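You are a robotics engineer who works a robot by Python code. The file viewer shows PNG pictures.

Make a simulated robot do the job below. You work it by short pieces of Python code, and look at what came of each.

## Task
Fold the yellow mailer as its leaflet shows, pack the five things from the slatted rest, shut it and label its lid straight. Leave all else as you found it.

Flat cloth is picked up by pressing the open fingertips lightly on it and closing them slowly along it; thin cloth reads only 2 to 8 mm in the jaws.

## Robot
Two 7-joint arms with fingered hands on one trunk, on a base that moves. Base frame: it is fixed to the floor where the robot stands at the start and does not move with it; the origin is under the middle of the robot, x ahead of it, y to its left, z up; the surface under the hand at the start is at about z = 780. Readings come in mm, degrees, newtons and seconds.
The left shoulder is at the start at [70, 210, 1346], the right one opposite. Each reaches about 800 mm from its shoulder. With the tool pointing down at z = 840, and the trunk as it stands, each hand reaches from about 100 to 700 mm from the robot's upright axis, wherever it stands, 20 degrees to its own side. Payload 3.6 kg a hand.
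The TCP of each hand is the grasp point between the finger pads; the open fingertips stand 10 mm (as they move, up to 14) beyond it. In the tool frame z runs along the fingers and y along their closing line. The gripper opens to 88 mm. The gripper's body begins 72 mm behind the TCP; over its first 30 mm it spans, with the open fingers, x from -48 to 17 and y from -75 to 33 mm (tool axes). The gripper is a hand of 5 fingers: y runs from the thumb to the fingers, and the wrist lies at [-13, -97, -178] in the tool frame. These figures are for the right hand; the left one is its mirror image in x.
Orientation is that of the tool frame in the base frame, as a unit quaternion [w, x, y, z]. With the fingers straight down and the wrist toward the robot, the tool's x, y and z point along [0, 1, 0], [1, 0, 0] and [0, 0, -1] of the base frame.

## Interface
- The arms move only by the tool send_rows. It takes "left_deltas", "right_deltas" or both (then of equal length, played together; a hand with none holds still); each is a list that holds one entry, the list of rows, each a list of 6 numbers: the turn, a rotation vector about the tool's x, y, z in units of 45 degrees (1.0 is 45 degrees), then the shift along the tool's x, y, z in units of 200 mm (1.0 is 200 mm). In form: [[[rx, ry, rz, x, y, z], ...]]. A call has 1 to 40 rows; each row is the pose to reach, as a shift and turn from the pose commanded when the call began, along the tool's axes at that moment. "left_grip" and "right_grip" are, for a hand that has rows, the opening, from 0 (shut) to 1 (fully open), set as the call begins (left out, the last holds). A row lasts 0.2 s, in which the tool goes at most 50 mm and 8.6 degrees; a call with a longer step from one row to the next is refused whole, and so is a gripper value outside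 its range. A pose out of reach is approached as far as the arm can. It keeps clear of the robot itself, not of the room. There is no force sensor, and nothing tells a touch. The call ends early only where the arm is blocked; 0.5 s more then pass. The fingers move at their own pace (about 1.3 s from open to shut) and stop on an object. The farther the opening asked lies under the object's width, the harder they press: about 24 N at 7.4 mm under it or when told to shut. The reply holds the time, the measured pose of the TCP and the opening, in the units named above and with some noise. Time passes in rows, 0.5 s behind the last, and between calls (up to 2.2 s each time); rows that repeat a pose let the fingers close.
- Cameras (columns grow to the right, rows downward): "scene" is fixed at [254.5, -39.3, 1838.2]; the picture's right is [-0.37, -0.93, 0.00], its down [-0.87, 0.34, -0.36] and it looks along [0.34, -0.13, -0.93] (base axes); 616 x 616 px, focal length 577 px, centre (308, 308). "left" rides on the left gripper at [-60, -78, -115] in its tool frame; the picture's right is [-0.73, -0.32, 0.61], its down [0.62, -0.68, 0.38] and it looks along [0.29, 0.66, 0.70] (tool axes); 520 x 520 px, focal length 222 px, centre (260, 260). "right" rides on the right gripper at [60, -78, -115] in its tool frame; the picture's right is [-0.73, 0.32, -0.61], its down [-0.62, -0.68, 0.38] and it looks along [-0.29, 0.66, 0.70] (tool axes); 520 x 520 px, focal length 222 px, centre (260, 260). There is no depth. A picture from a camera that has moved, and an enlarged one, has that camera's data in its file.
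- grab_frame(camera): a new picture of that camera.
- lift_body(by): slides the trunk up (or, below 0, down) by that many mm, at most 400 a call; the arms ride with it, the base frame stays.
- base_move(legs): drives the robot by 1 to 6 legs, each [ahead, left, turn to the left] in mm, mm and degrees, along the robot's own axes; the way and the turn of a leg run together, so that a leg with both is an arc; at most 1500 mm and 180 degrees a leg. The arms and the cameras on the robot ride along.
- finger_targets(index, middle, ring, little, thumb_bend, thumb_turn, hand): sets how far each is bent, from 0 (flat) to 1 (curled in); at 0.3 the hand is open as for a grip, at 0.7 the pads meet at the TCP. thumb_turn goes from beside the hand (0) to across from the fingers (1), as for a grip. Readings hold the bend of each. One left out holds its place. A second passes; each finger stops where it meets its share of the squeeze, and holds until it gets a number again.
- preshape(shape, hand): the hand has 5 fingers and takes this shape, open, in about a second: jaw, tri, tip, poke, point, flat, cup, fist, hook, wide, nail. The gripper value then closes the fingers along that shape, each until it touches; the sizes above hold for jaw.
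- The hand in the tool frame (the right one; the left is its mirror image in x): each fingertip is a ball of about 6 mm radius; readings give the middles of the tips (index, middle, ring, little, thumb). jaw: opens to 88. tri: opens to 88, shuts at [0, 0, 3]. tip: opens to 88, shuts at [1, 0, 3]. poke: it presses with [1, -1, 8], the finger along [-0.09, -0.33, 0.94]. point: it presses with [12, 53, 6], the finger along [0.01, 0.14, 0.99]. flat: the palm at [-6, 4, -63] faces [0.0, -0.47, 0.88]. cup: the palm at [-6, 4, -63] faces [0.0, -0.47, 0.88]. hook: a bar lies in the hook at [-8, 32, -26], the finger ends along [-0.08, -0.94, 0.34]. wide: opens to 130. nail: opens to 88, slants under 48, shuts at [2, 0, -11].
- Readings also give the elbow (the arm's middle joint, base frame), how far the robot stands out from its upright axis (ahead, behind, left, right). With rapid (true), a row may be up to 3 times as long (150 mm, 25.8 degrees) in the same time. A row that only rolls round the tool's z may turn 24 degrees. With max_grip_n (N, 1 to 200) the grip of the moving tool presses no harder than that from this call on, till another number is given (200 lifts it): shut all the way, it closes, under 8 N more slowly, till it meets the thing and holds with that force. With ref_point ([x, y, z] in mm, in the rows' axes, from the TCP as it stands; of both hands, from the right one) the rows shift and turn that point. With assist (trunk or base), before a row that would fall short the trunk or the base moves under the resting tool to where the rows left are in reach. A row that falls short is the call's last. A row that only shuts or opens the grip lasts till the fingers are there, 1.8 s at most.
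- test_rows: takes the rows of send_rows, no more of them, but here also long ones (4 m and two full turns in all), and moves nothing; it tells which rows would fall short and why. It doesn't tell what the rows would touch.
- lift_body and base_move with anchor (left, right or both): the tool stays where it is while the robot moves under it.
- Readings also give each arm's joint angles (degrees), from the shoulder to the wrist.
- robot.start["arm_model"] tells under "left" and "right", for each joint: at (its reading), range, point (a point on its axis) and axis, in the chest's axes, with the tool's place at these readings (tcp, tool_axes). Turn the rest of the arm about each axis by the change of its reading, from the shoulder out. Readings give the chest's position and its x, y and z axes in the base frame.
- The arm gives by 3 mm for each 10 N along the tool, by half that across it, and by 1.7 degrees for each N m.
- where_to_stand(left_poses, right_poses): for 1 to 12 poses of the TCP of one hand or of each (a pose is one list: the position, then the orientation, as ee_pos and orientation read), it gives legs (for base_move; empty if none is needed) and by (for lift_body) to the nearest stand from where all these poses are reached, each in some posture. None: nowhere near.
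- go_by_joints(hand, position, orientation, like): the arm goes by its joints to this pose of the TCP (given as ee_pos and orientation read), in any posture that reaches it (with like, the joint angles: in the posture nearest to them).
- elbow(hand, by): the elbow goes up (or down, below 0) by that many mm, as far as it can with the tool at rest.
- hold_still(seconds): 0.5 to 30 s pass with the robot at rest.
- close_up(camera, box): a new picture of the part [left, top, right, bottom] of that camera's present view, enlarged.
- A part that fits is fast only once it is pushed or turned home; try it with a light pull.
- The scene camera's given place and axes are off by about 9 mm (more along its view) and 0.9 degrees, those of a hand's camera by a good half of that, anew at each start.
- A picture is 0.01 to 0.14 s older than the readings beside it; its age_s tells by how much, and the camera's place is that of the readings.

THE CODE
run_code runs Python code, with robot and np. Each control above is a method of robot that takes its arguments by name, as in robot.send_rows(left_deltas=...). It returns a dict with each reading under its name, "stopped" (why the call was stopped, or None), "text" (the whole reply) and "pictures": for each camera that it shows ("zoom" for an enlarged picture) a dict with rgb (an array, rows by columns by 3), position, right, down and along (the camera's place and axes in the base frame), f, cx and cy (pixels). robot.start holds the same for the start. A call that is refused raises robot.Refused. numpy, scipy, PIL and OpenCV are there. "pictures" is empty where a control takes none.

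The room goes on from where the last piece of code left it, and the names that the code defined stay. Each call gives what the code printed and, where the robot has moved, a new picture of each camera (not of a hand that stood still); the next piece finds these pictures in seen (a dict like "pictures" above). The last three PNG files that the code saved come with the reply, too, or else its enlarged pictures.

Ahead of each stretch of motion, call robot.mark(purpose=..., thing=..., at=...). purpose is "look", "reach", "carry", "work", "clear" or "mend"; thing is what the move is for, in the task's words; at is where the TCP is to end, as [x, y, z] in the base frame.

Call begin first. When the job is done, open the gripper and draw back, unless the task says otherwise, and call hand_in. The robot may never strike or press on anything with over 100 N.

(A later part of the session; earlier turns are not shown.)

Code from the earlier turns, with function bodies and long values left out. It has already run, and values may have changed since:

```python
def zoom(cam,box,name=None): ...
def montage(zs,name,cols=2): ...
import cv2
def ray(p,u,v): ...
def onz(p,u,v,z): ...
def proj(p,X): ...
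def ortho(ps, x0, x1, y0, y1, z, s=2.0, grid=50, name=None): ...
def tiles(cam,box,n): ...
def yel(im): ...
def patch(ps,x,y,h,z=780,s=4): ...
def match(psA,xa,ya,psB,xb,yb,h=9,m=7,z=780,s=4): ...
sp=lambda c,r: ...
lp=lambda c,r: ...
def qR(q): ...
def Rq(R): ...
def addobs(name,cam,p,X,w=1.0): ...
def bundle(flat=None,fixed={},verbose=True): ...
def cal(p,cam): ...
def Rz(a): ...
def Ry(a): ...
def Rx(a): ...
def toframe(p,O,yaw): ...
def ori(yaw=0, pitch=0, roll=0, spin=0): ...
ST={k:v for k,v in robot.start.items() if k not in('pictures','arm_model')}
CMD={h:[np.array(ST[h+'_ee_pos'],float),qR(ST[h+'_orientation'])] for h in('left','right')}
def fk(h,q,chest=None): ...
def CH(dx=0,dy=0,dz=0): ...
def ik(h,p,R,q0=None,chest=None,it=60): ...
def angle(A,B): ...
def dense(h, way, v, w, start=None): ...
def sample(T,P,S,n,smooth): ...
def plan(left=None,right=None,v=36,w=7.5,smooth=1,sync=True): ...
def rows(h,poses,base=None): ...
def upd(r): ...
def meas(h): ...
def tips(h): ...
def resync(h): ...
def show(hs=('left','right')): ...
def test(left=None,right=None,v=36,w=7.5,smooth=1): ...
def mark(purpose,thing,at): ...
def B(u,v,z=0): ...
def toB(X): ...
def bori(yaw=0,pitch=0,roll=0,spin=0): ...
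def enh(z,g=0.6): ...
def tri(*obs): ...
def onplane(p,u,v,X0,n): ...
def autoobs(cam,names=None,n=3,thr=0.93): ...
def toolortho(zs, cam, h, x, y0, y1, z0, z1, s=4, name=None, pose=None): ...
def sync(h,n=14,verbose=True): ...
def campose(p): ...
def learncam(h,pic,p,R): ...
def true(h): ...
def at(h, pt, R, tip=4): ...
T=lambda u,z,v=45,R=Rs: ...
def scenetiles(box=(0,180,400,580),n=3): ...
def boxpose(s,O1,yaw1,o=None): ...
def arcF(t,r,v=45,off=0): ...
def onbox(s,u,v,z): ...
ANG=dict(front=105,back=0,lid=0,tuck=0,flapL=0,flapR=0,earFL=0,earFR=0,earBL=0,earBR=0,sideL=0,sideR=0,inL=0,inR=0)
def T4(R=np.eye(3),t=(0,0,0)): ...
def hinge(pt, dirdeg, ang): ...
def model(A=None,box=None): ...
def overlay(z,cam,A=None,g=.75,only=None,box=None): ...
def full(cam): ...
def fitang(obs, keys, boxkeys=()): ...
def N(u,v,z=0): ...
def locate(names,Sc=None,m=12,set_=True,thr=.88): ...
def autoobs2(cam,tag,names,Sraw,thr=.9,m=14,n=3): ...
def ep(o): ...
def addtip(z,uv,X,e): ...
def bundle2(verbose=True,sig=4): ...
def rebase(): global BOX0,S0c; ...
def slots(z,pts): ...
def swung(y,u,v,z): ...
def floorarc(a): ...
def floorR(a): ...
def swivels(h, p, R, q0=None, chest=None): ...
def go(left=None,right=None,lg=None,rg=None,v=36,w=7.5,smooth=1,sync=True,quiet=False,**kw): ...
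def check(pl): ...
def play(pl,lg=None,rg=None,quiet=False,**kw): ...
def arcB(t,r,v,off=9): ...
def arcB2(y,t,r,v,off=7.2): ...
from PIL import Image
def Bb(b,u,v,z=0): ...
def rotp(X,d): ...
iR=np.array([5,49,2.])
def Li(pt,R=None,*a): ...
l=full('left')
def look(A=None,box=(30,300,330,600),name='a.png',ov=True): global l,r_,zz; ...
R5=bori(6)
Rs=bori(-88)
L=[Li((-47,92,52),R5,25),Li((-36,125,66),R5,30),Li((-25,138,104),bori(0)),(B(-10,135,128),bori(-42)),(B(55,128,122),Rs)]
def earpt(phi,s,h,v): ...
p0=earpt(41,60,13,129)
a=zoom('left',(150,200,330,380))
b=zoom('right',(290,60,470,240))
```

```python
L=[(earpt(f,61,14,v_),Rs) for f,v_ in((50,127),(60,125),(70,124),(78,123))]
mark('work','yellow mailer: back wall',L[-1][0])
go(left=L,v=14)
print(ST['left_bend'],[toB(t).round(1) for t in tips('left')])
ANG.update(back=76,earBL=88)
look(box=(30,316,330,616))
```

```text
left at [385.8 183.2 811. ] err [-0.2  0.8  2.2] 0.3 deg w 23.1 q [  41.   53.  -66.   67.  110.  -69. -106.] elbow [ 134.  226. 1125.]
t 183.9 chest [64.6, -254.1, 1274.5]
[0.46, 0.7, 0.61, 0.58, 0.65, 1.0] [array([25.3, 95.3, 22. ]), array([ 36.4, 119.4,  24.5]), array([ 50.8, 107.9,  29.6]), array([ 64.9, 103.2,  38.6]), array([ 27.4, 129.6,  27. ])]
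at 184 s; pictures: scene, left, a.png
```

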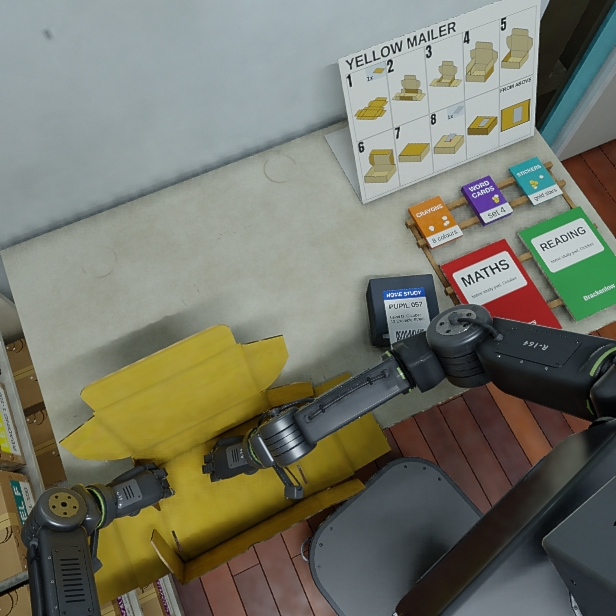

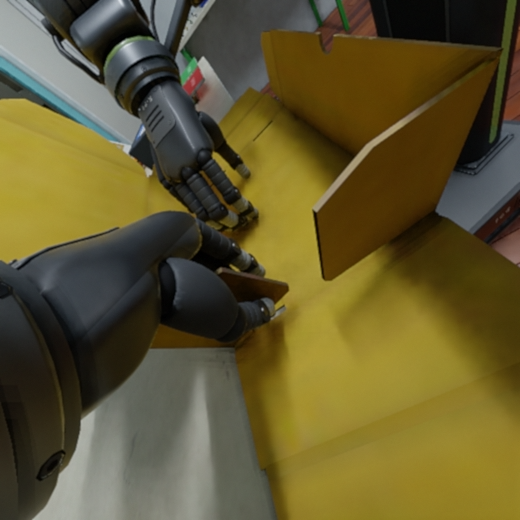

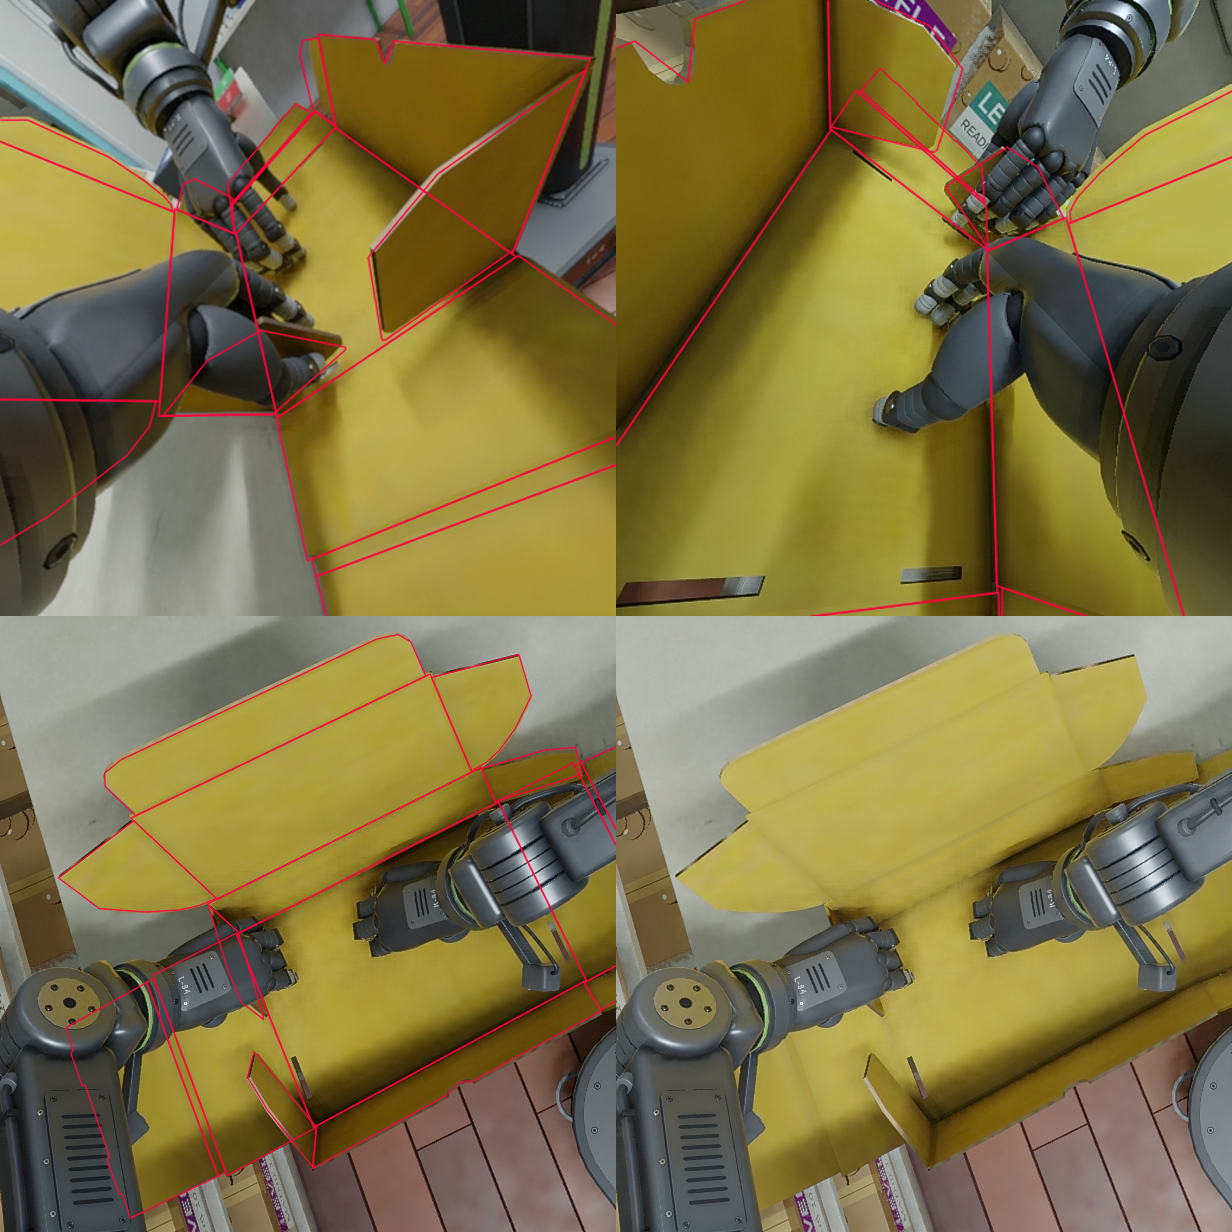

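```python
mark('work','yellow mailer: back wall',B(25,122,2))
go(left=[(B(25,122,13),Rs)],v=14)
print(ST['left_bend'],[toB(t).round(1) for t in tips('left')])
upd(robot.finger_targets(index=0.34,middle=0.34,ring=0.34,little=0.34,hand='left'))
show(['left']); print(ST['left_bend'],[toB(t).round(1) for t in tips('left')])
ANG.update(back=82,earBL=92,earBR=4)
look(box=(30,316,330,616))
```

```text
left at [383.8 181.3 798.1] err [1.  0.1 2.7] 0.3 deg w 23.5 q [  40.   51.  -66.   65.  110.  -68. -108.] elbow [ 136.  224. 1119.]
t 184.9 chest [63.3, -252.9, 1274.2]
[0.46, 0.7, 0.62, 0.58, 0.65, 1.0] [array([23.1, 93.5,  9.1]), array([ 34.2, 117.7,  11.5]), array([ 49. , 107.2,  16.6]), array([ 62.7, 101.4,  25.7]), array([ 24.4, 126.9,  14.8])]
left at [383.4 182.9 796.3] err [0.6 1.7 0.9] 0.2 deg w 35.9 q [  40.   51.  -66.   64.  110.  -68. -107.] elbow [ 136.  224. 1119.]
t 186.4 chest [64.7, -253.2, 1273.6]
[0.34, 0.4, 0.34, 0.42, 0.69, 1.0] [array([22.3, 77. , 11. ]), array([35.9, 85.2,  9.3]), array([49.7, 79.2, 13.9]), array([62. , 85.1, 26.2]), array([ 24.5, 129.1,  13.6])]
at 186 s; pictures: scene, left, a.png
```

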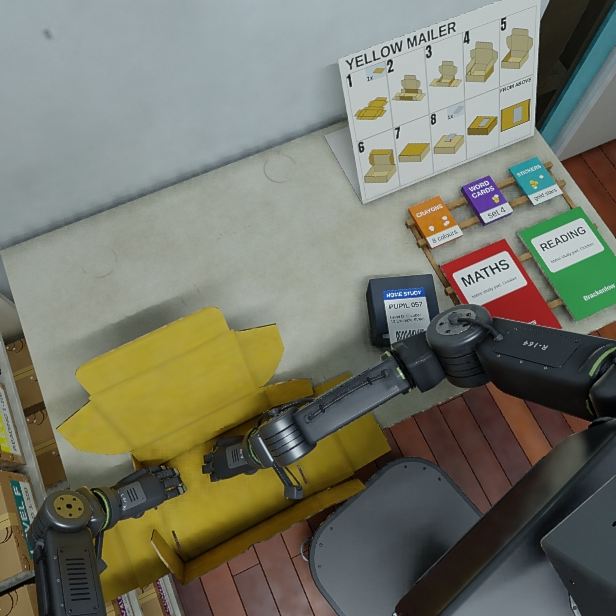

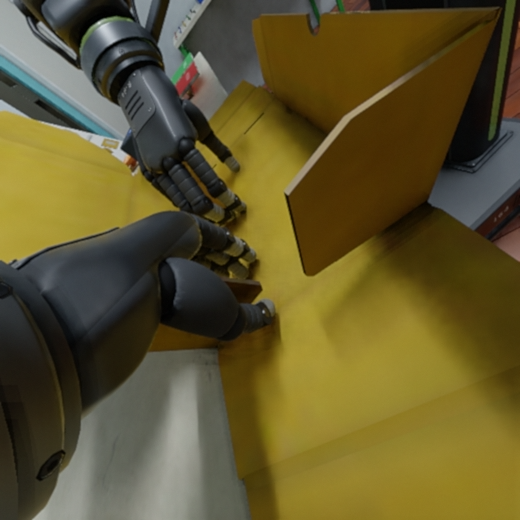

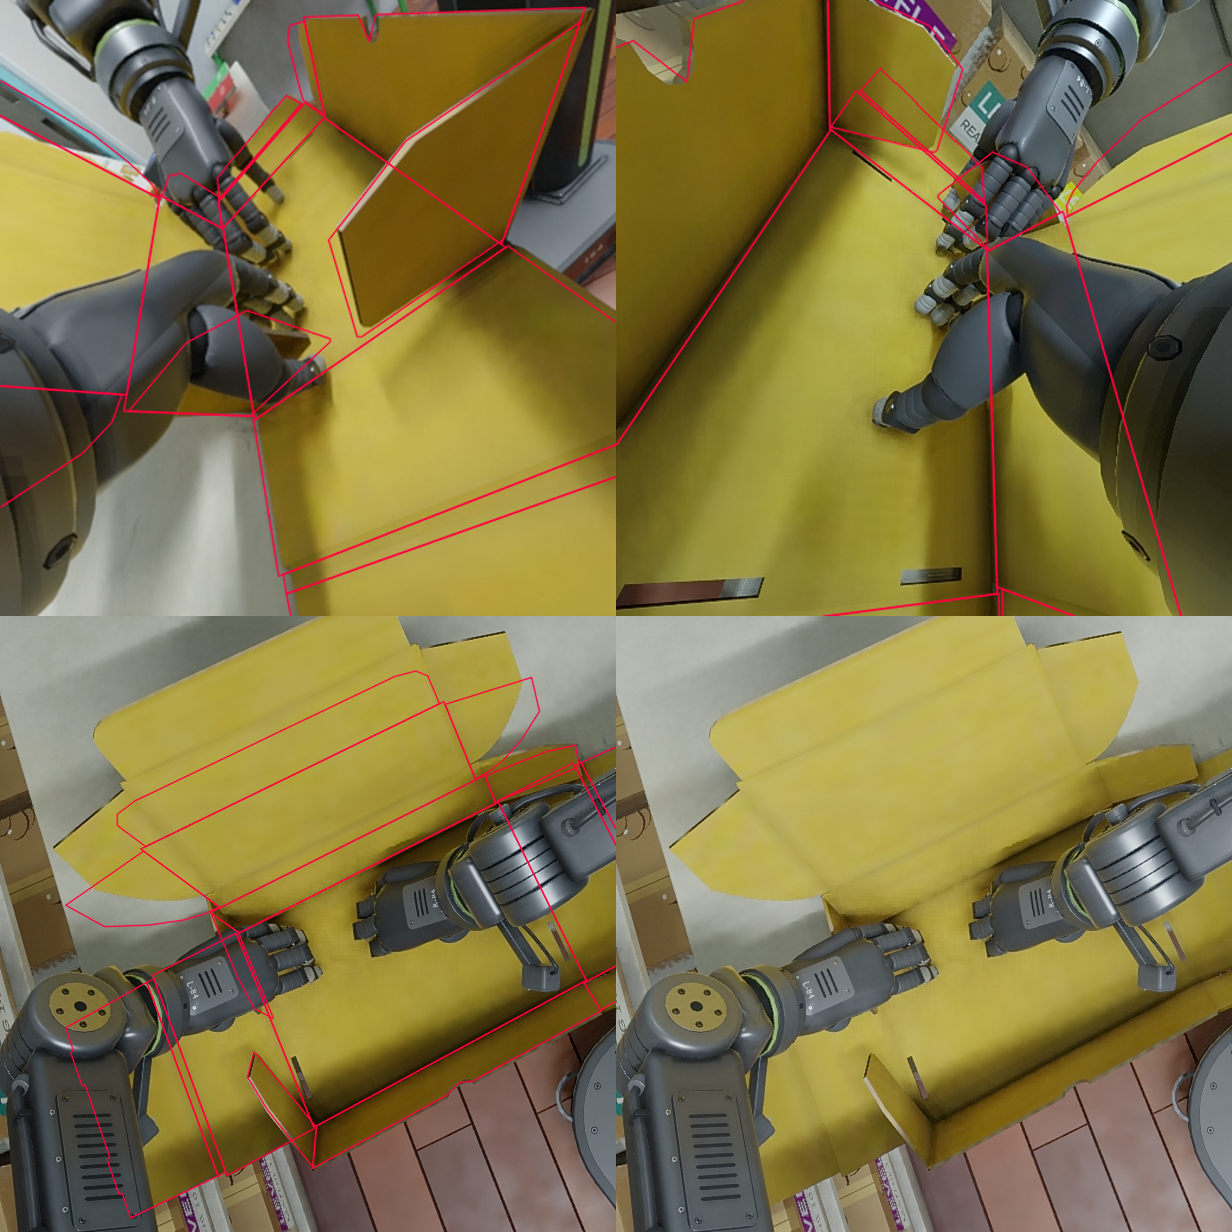

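```python
def Ri(pt,R,*a): return (B(*pt)-R@iR,R,*a)
tR=np.array([0,-50,1.])
def Rt(pt,R,*a): return (B(*pt)-R@tR,R,*a)
R10=bori(12)
W1=[(CMD['right'][0]+[0,0,25],CMD['right'][1]),(B(10,-70,75),bori(60)),(B(15,-170,90),bori(30)),Ri((70,-192,86),R10),Ri((108,-191,82),R10),Ri((113,-190,62),R10),Ri((113,-190,40),R10,25)]
W2=[Ri(p_,R10,20) for p_ in [(95,-189,39),(70,-185,39),(47,-173,39),(33,-152,43),(28,-128,46),(33,-96,47),(43,-79,44),(54,-68,41)]]
def tst(h,way):
    pl=plan(**{h:way}); n=len(pl[h]); st=int(np.ceil(n/40))
    r=robot.test_rows(**{h+'_deltas':[rows(h,pl[h][::-1][::st][::-1])]}); t=r['text'].split('\n'); print(n,st,[x[:420] for x in t if 'fingertips' not in x])
tst('right',W1+W2)
for yw,f in((-6,Ri),(20,Ri),(30,Rt),(45,Rt),(60,Rt)):
    R=bori(yw)
    W3=[Ri((33,-96,52),R10),Ri((24,-130,70),R10),Ri((10,-160,105),R10),f((-110,-183,105),R),f((-134,-183,80),R),f((-134,-183,44),R)]
    W4=[f(p_,R,20) for p_ in [(-102,-183,42),(-75,-179,42),(-54,-169,44),(-39,-150,47),(-34,-128,50),(-36,-110,51),(-43,-94,50),(-53,-79,47),(-62,-70,43)]]
    print(yw,f.__name__); tst('right',W1+W2+W3+W4)
print([k for k in ST if 'stands' in k],[ST[k] for k in ST if 'stands' in k])
```

```text
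22 1 ['every row is in reach']
-6 Ri
41 2 ['right hand would fall short: row 14, 15, 16, 17, 18, 19, 20, 21 (row 14: joint 2, 6 at its end (1 is at the shoulder); short by 33.0 mm and 5.0 degrees; no clear posture reaches the last pose from here; it does with the base -71.0 mm ahead and 71.0 to the left; it does with the tool turned by [1.0, 30.0, 0.0] degrees about the base axes; with assist the robot looks for a place from which the rows are in reach)']
20 Ri
41 2 ['right hand would fall short: row 14, 15, 16, 17, 18, 21 (row 14: joint 2, 6 at its end (1 is at the shoulder); short by 20.0 mm and 1.0 degrees; the last pose is in reach with the trunk moved by 50.0 mm; with assist the robot looks for a place from which the rows are in reach)']
30 Rt
40 1 ['every row is in reach']
45 Rt
42 2 ['every row is in reach']
60 Rt
44 2 ['every row is in reach']
['stands out'] [[514.0, 267.0, 504.0, 267.0]]
at 186 s; pictures: scene
```

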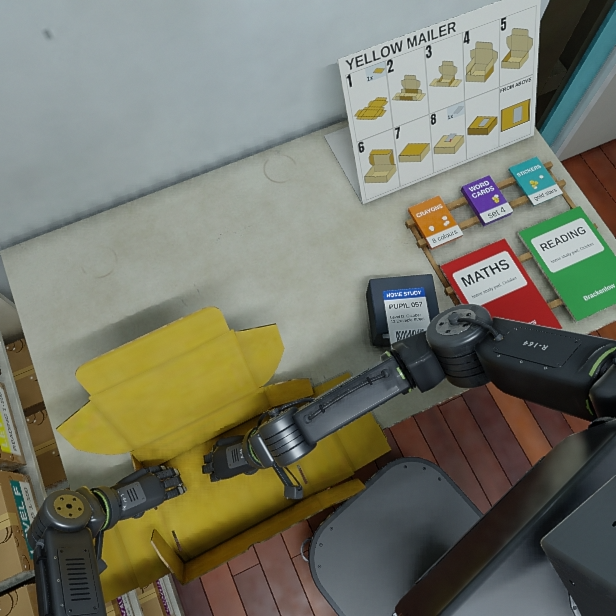

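```python
mark('reach','yellow mailer: right back ear',W1[-1][0])
go(left=[(B(25,122,0),Rs,10)],right=W1,rg=1.0,sync=False)
print(ST['left_bend'],[toB(t).round(1) for t in tips('left')])
ANG.update(back=77,earBL=90,earBR=4)
look(box=(90,270,390,570))
```

```text
left at [383.2 182.  791.6] err [0.4 0.8 9.2] 1.2 deg w 36.2 q [  39.   50.  -65.   63.  111.  -68. -109.] elbow [ 136.  222. 1116.]
right at [ 450.6 -141.4  824.8] err [-0.   0.   0.4] 0.1 deg w 86.1 q [  74.   13. -129.  106.   22.  -75.  126.] elbow [ 483. -385. 1172.]
t 190.3 chest [64.5, -253.4, 1274.1]
[0.34, 0.35, 0.34, 0.34, 0.69, 1.0] [array([22. , 76.1,  7. ]), array([36.4, 77.9,  7.1]), array([49.4, 78.4, 10.3]), array([63.1, 78.8, 25.7]), array([ 24.1, 128.5,   7.9])]
at 190 s; pictures: scene, right, left, a.png
```

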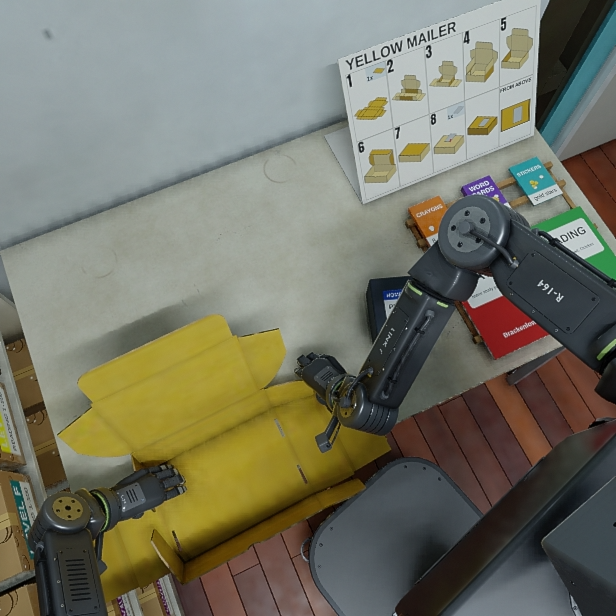

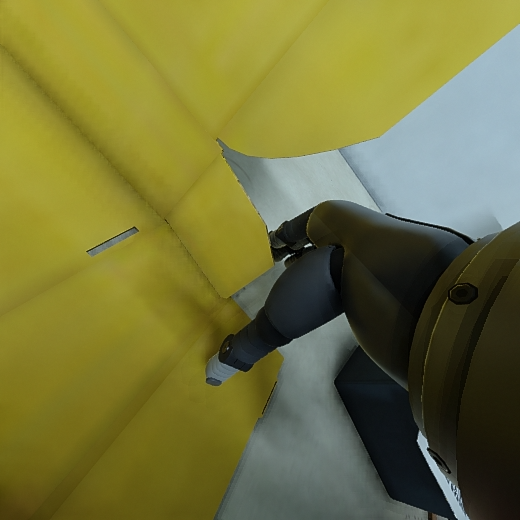

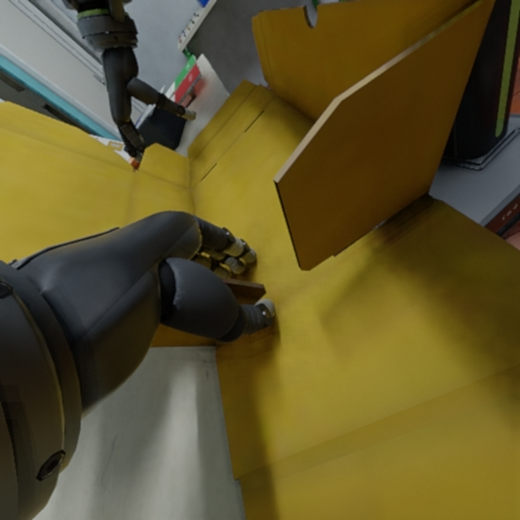

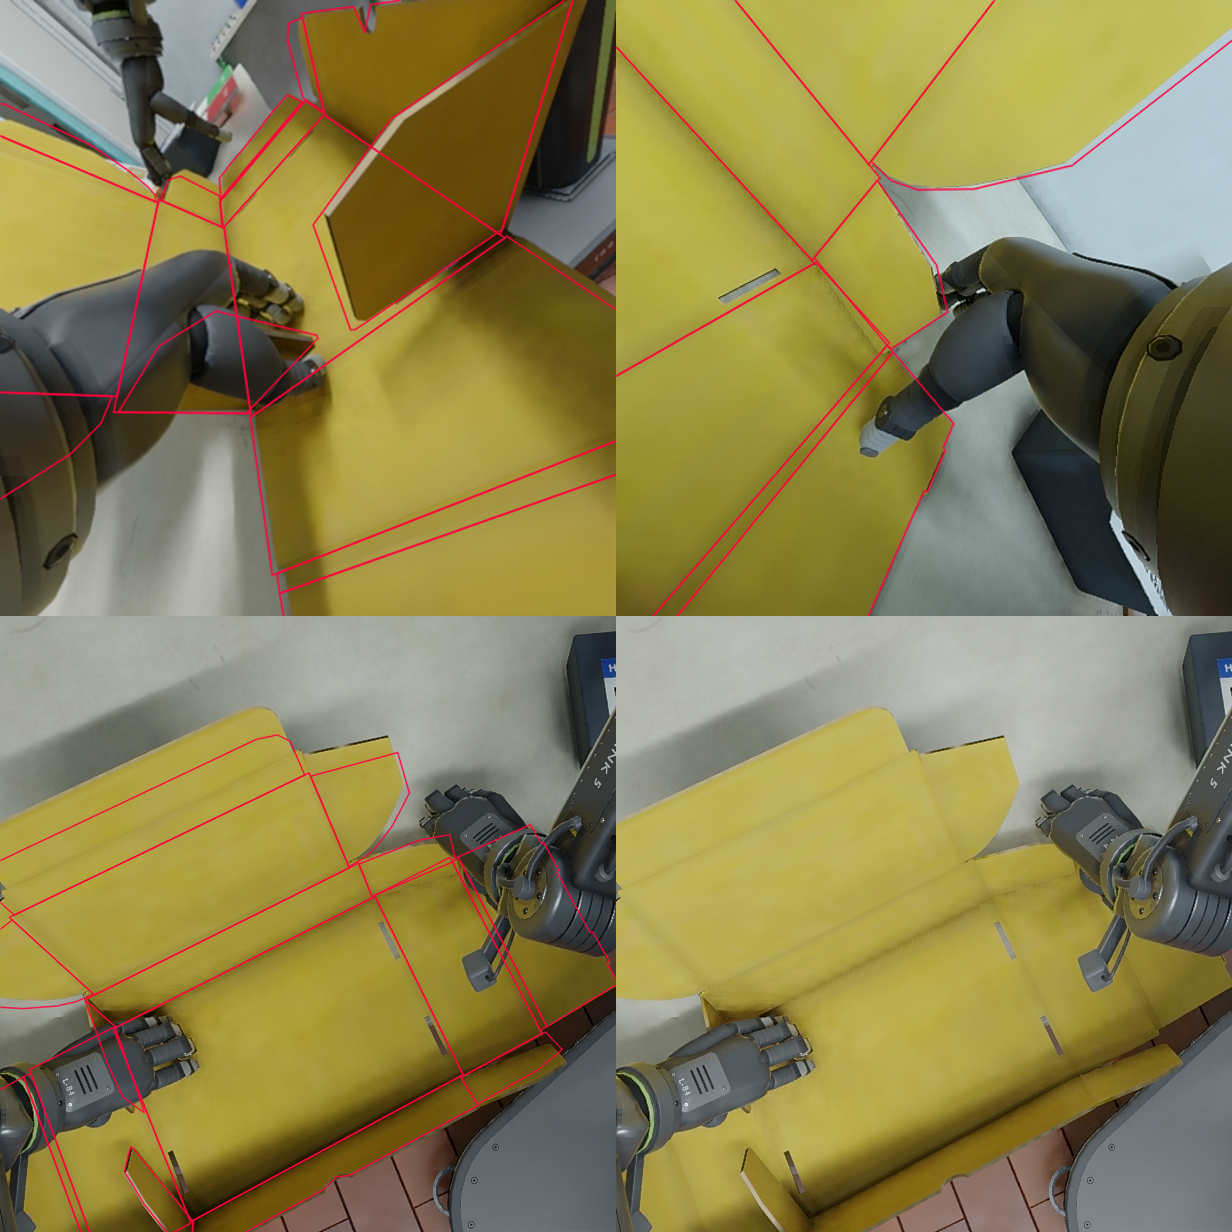

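```python
R55=bori(55)
W2=[Ri(p_,R10,20) for p_ in [(95,-189,39),(70,-185,40),(48,-173,42),(35,-152,47),(32,-128,51),(38,-96,50),(48,-78,46),(60,-67,43)]]
W3=[Ri((38,-96,54),R10,25),Ri((30,-130,72),R10,30),Ri((15,-155,108),bori(20)),Rt((-110,-183,108),R55),Rt((-135,-183,85),R55),Rt((-135,-183,44),R55)]
mark('work','yellow mailer: right back ear',W2[-1][0])
go(right=W2+W3)
ANG.update(back=72,earBR=80,earFR=-8)
look(box=(90,270,390,570))
```

```text
right at [274.7 -90.2 827.8] err [1.1 2.5 0.4] 0.3 deg w 87.1 q [  65.    2. -129.  115.    8.  -73.  102.] elbow [ 450. -339. 1124.]
t 195.3 chest [65.2, -253.3, 1273.8]
at 195 s; pictures: scene, right, a.png
```

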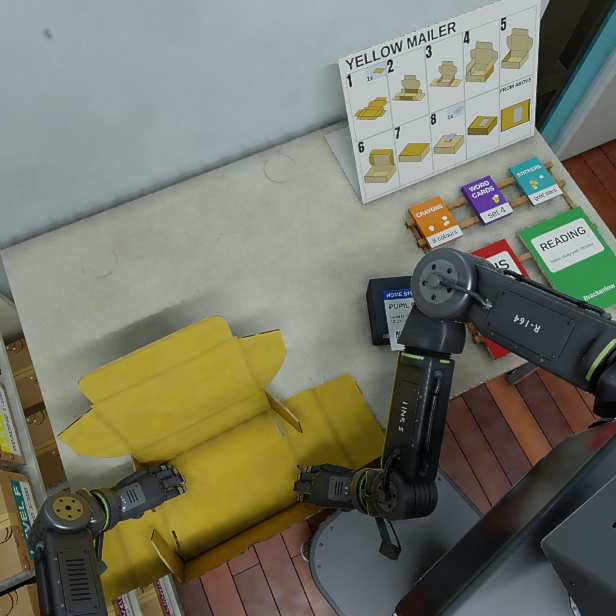

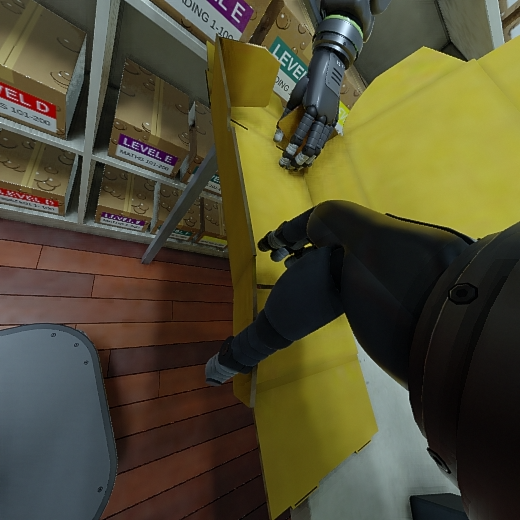

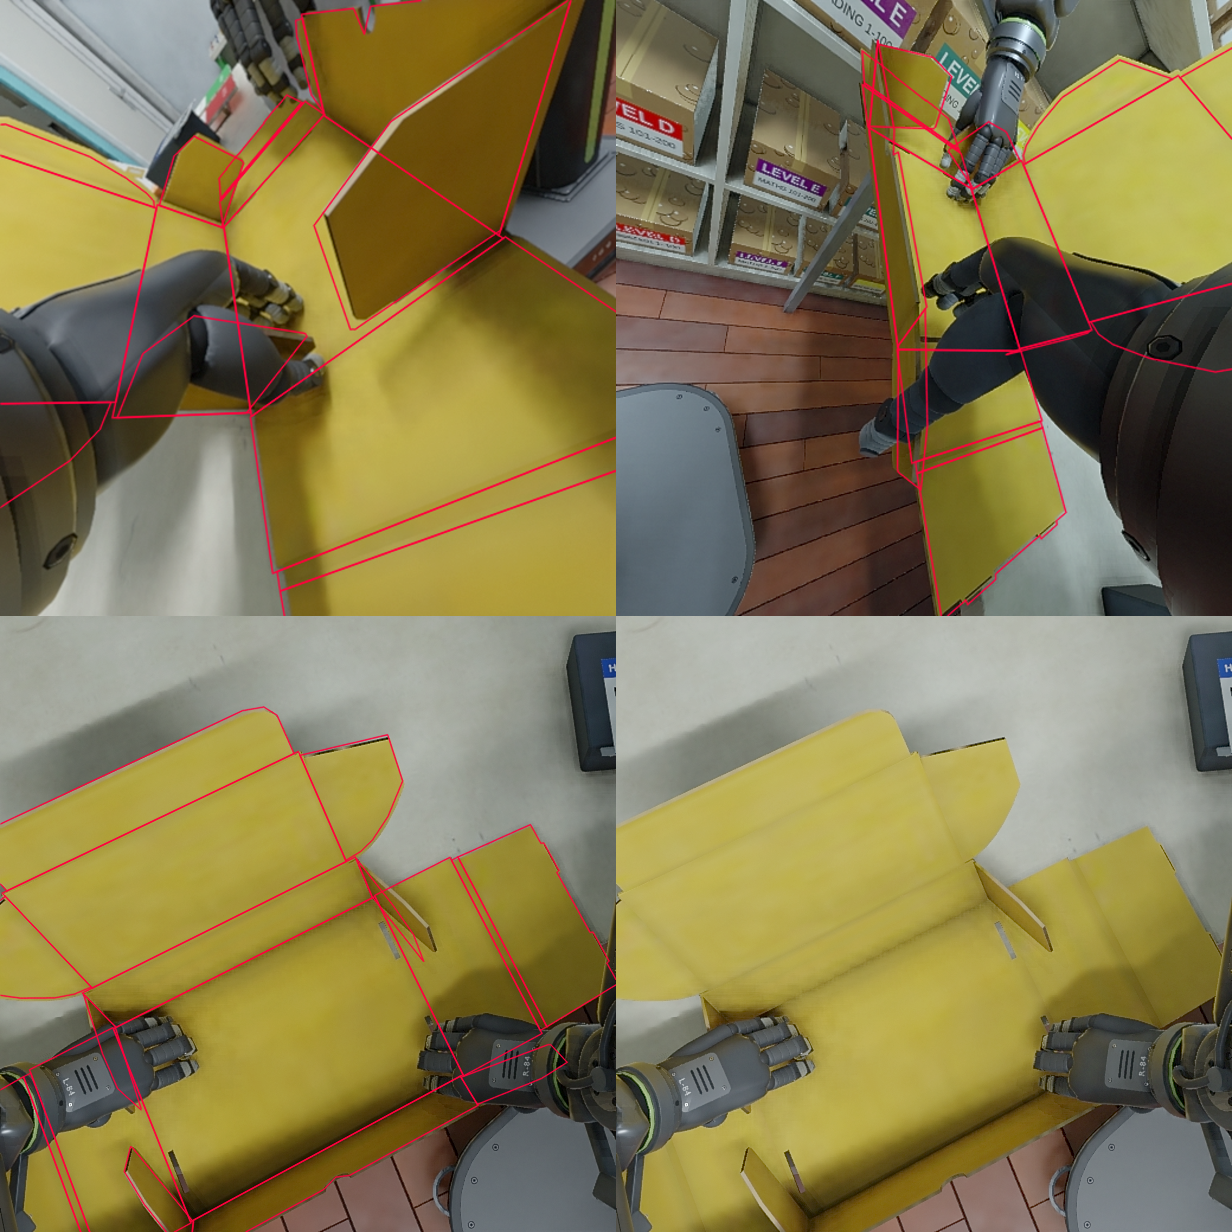

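```python
W4=[Rt(p_,R55,20) for p_ in [(-104,-183,44),(-78,-180,47),(-57,-171,52),(-43,-152,57),(-38,-130,60),(-41,-110,60),(-48,-94,58),(-59,-80,54),(-71,-70,50)]]
mark('work','yellow mailer: right front ear',W4[-1][0])
go(right=W4)
print([toB(t).round(1) for t in tips('right')])
ANG.update(earBR=71,earFR=152,front=64)
look(box=(120,330,400,610))
```

```text
right at [327.8  27.2 834.7] err [-0.3  2.1  1.3] 0.2 deg w 82.2 q [  56.   -3. -109.   91.   18.  -63.   76.] elbow [ 418. -310. 1098.]
t 198.2 chest [64.2, -253.7, 1274.1]
[array([-18.4,  16.2,  49.6]), array([-6.2,  8. , 50. ]), array([ 4.7,  1.2, 52.7]), array([14.1, -8.5, 66.8]), array([-70.2, -67.3,  51.9])]
at 198 s; pictures: scene, right, a.png
```

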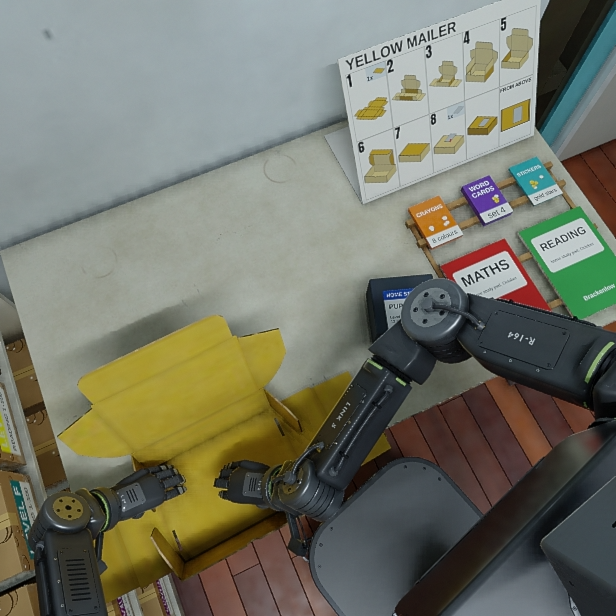

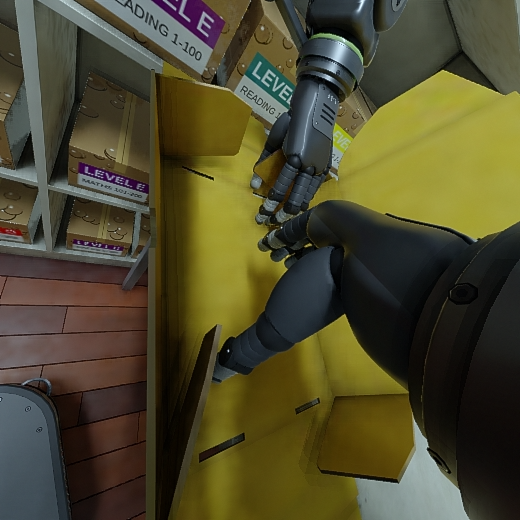

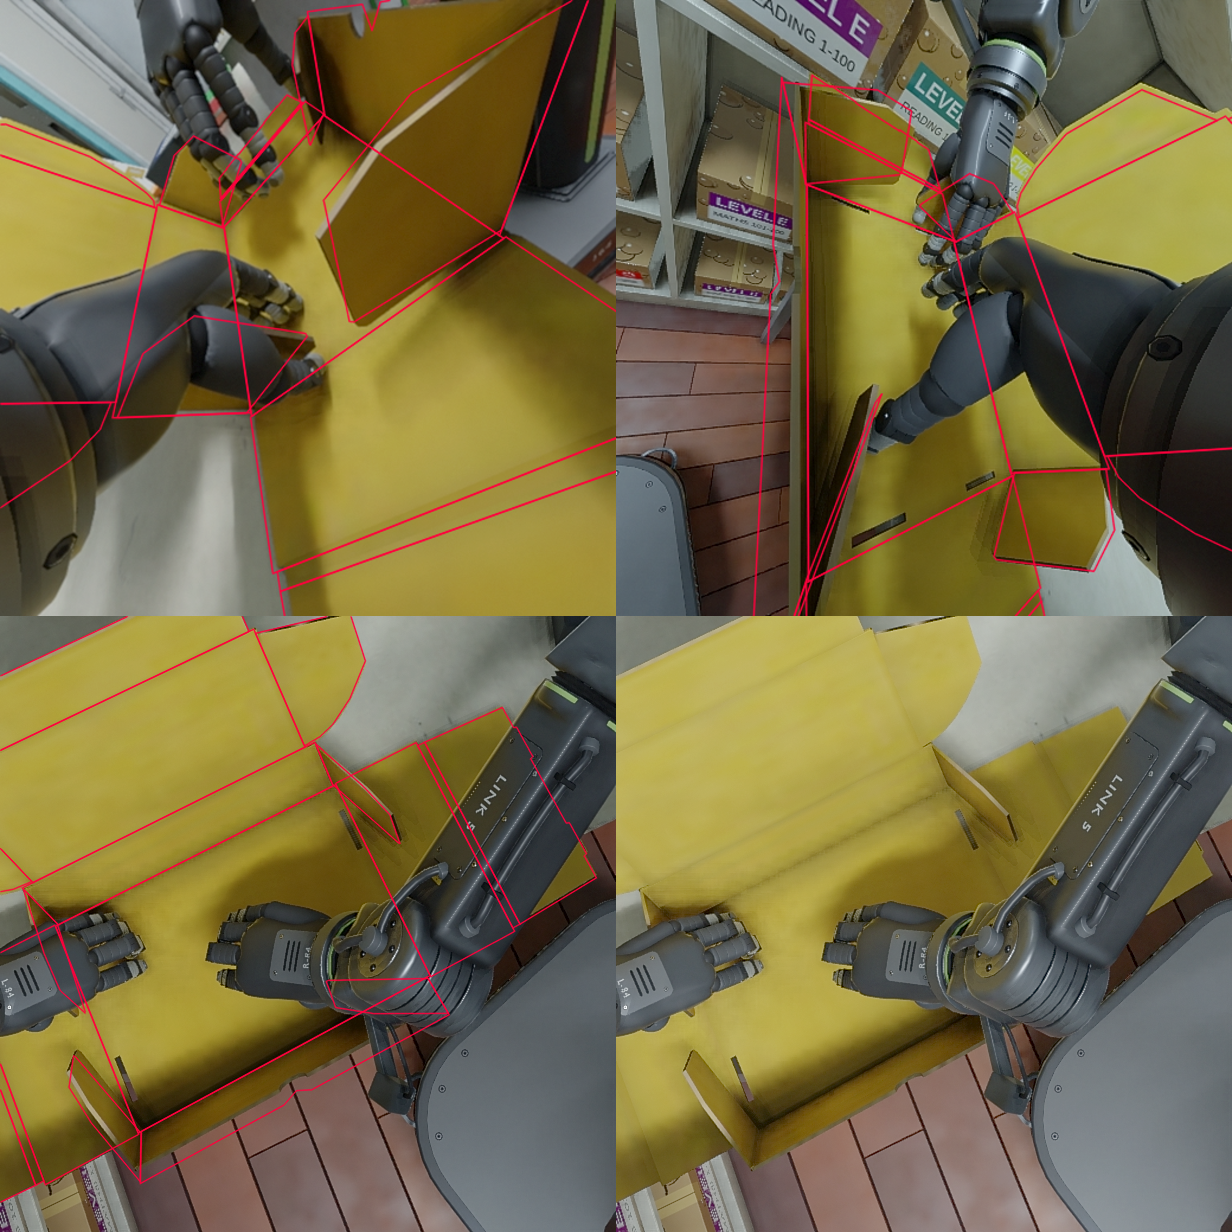

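```python
ANG.update(front=73,earFR=165)
def toolortho(cam,x0,yr=(-100,100),zr=(-120,30),s=5,z=None):
    z=z or zoom(cam,(170,170,420,420)); pc=cal(z,cam); P,R=meas(cam)
    ys=np.arange(yr[0],yr[1],1/s); zs=np.arange(zr[0],zr[1],1/s); Y,Z=np.meshgrid(ys,zs)
    X=np.stack([np.full(Y.size,x0),Y.ravel(),Z.ravel()],1)@R.T+P
    uv=proj(pc,X).astype(np.float32)-.5
    im=cv2.remap(enh(z,.5),uv[:,0].reshape(Y.shape),uv[:,1].reshape(Y.shape),cv2.INTER_LINEAR)
    for y in range(yr[0],yr[1],20): cv2.line(im,(int((y-yr[0])*s),0),(int((y-yr[0])*s),im.shape[0]),(0,255,255),1); cv2.putText(im,str(y),(int((y-yr[0])*s)+2,12),0,.45,(0,255,255),1)
    for zz_ in range(zr[0],zr[1],20): cv2.line(im,(0,int((zz_-zr[0])*s)),(im.shape[1],int((zz_-zr[0])*s)),(0,255,255),1); cv2.putText(im,str(zz_),(2,int((zz_-zr[0])*s)+14),0,.45,(0,255,255),1)
    return im
Image.fromarray(toolortho('right',4)).save('a.png')
print(ST['right_bend'],ST['right_fingertips'])
```

```text
[0.31, 0.3, 0.3, 0.32, 0.34, 0.98] [[5.1, 49.1, 2.8], [-9.6, 49.4, 2.4], [-22.4, 50.1, -0.2], [-35.7, 47.6, -14.3], [-0.5, -49.0, 0.3]]
at 198 s; pictures: a.png
```

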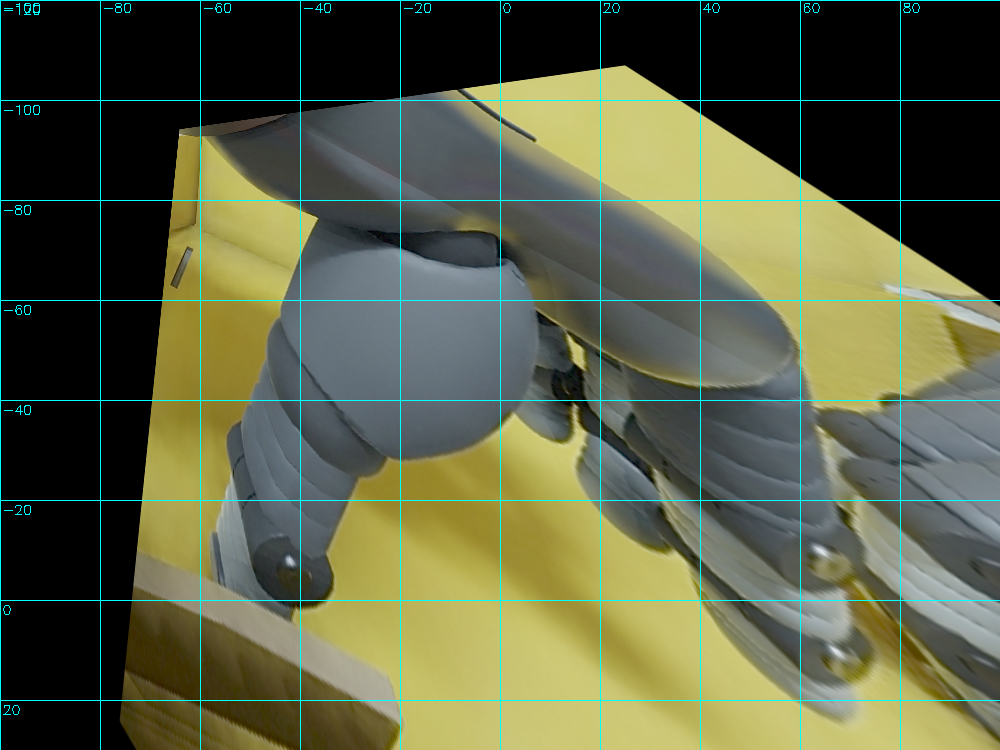

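```python
gR=np.array([-22.5,50,0.]); mR=np.array([-9.3,49.5,2.5])
def Rg(u,q,z,yw,p,*a,t=gR):
    R=bori(yw,p); return (B(u,q-124.5,z)-R@t,R,*a)
A1=[Rt((-48,-94,58),R55,25),Rt((-40,-128,70),R55,30),Rt((-42,-150,108),R55),Rg(-20,-70,118,62,14),Rg(-62,-186,35,70,40)]
A2=[Rg(-62,-180,-10,70,40,25),Rg(-62,-166,-28,70,40,20),Rg(-62,-141,-30,70,40,20),Rg(-62,-138,-5,70,40,20),Rg(-62,-134,35,70,40,25),Rg(-58,-110,83,72,39,25),Rg(-38,-78,113,78,37,25),Rg(-15,-41,129,84,35,25),Rg(5,2,132,88,32,25),Rg(10,44,117,90,30,20)]
A3=[Rg(10,62,88,90,22),Rg(10,50,44,90,10),(B(-12,-121,22),bori(90,16))]
tst('right',A1+A2+A3)
q=ST['right_joint angles']
for w in A1[2:]+A2+A3:
    q,e1,e2,pts=ik('right',w[0],w[1],q); print(w[0].round(),q.round(),'%.0f %.0f'%(e1,e2),pts[3].round(),pts[5].round())
```

```text
34 1 ['every row is in reach']
[364. -52. 891.] [  68.   12. -111.  113.   22.  -65.   80.] 0 0 [ 471. -382. 1153.] [ 326. -142. 1069.]
[ 324. -174.  888.] [  54.   40. -118.  135.  -17.  -59.   79.] 0 0 [ 434. -542. 1116.] [ 281. -304. 1037.]
[ 300. -288.  785.] [  29.   54. -118.  102. -111.  -50.  142.] 0 0 [ 345. -629. 1092.] [ 262. -473.  859.]
[ 299. -282.  740.] [  26.   46. -119.   89. -111.  -55.  146.] 0 0 [ 342. -600. 1063.] [ 262. -467.  814.]
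[ 298. -268.  722.] [  26.   42. -119.   84. -110.  -56.  147.] 0 0 [ 339. -581. 1047.] [ 261. -453.  796.]
[ 296. -243.  720.] [  26.   39. -119.   84. -107.  -54.  145.] 0 0 [ 340. -566. 1039.] [ 259. -428.  794.]
[ 296. -240.  745.] [  27.   42. -118.   91. -105.  -51.  141.] 0 0 [ 346. -581. 1051.] [ 258. -425.  819.]
[ 296. -236.  785.] [  29.   48. -117.  102. -102.  -47.  134.] 0 0 [ 351. -601. 1071.] [ 258. -421.  859.]
[ 299. -214.  834.] [  32.   51. -114.  115.  -93.  -39.  123.] 0 0 [ 360. -612. 1088.] [ 268. -399.  911.]
[ 319. -184.  865.] [  39.   51. -111.  120.  -82.  -28.  118.] 0 0 [ 383. -605. 1104.] [ 308. -369.  949.]
[ 343. -149.  883.] [  47.   47. -109.  119.  -71.  -18.  113.] 0 0 [ 410. -581. 1113.] [ 352. -331.  973.]
[ 362. -108.  888.] [  57.   39. -112.  114.  -55.  -14.  106.] 0 0 [ 443. -534. 1126.] [ 383. -283.  987.]
[366. -67. 874.] [  60.   30. -114.  106.  -49.  -14.  105.] 0 0 [ 457. -484. 1124.] [ 392. -238.  980.]
[364. -52. 852.] [  64.   22. -119.  102.  -24.  -17.   88.] 0 0 [ 468. -442. 1136.] [ 390. -207.  980.]
[366. -67. 818.] [  65.   19. -120.  100.   11.  -20.   57.] 0 0 [ 468. -424. 1136.] [ 388. -192.  976.]
[366. -64. 804.] [  56.   22. -113.   96.    1.  -15.   56.] 0 0 [ 448. -447. 1102.] [ 390. -205.  949.]
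at 198 s; pictures: scene
```

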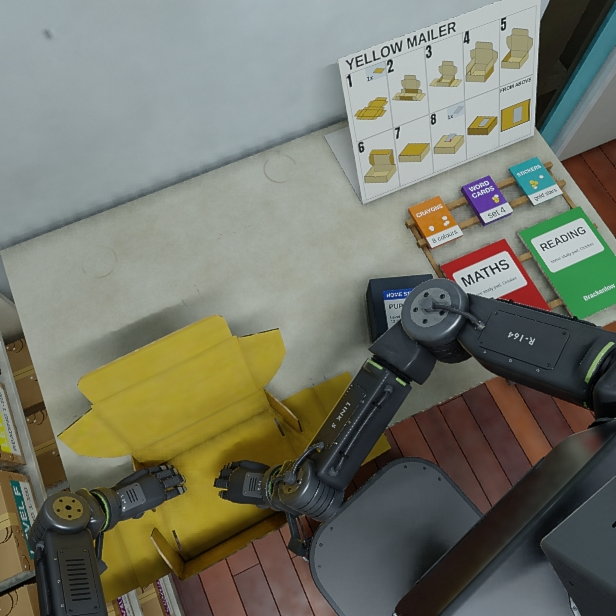

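```python
mark('reach','yellow mailer: right side wall',A2[2][0])
go(right=A1+A2[:3])
print([toB(t).round(1) for t in tips('right')])
ANG.update(earFR=82,front=73)
look(box=(170,320,450,600))
```

```text
right at [ 298.7 -242.8  720.7] err [2.6 0.4 0.4] 0.1 deg w 87.2 q [  27.   38. -121.   84. -106.  -55.  145.] elbow [ 347. -564. 1037.]
t 202.2 chest [64.5, -254.4, 1274.9]
[array([ -85.1, -255. ,  -32.8]), array([ -71.1, -260. ,  -31.7]), array([ -59.5, -265.4,  -29.3]), array([ -51. , -281.9,  -19.5]), array([-106.3, -329.1,  -94.5])]
at 202 s; pictures: scene, right, a.png
```

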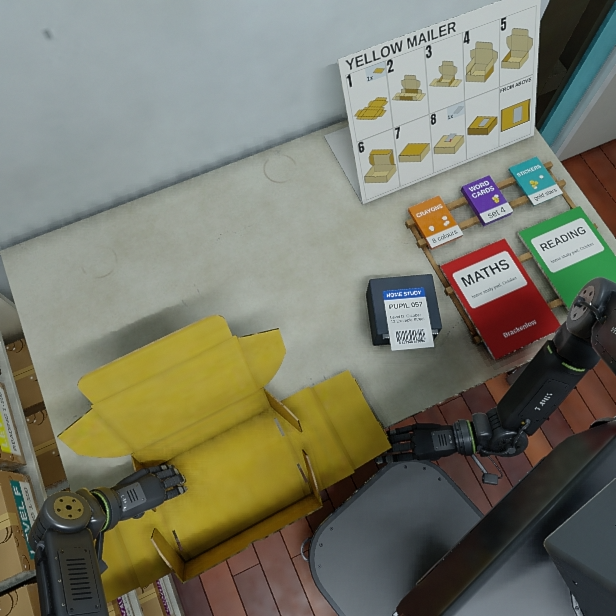

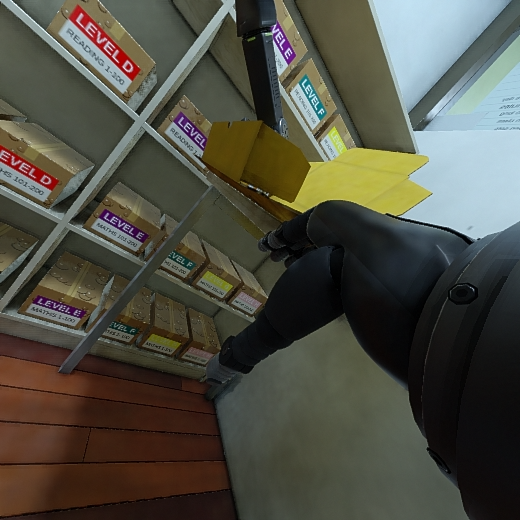

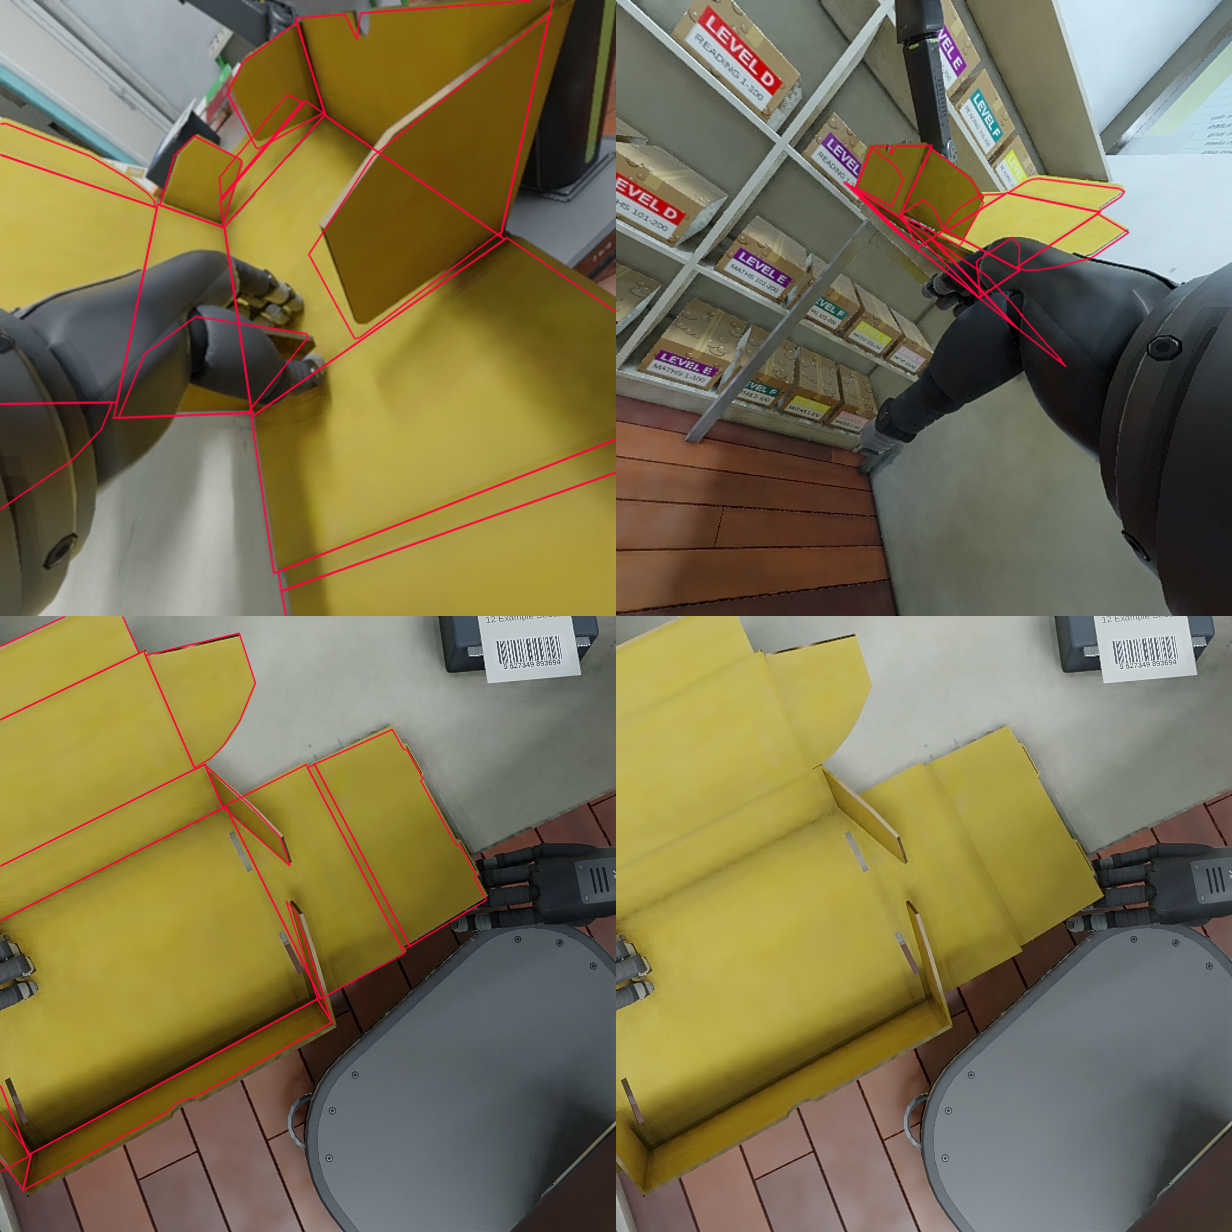

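```python
def Rm(u,q,z,yw,p,*a): return Rg(u,q,z,yw,p,*a,t=mR)
S=[Rm(-71,-135,-5,70,40,22),Rm(-70,-135,20,76,40,22),Rm(-68,-131,45,86,40,22),Rm(-66,-110,83,96,39,22),Rm(-40,-78,113,97,37,22),Rm(-15,-41,129,95,35,22),Rm(-3,2,132,92,32,20),Rm(-3,40,119,90,30,18)]
mark('work','yellow mailer: right side wall',S[-1][0])
go(right=S)
print([toB(t).round(1) for t in tips('right')])
ANG.update(sideR=87,inR=58,earFR=89,earBR=87,earFL=72,front=72)
look(box=(170,320,450,600))
```

```text
right at [367.1 -73.9 879.8] err [ 0.9 -2.3  1. ] 0.3 deg w 87.0 q [  66.   29. -121.  108.  -56.  -18.  116.] elbow [ 474. -478. 1145.]
t 205.9 chest [65.2, -254.6, 1275.1]
[array([-17. , -87.3, 119. ]), array([ -2.3, -87. , 119.6]), array([ 10.6, -87.7, 122.8]), array([ 24.2, -98.3, 134.7]), array([ -11.2, -173.7,   71.6])]
at 206 s; pictures: scene, right, a.png
```

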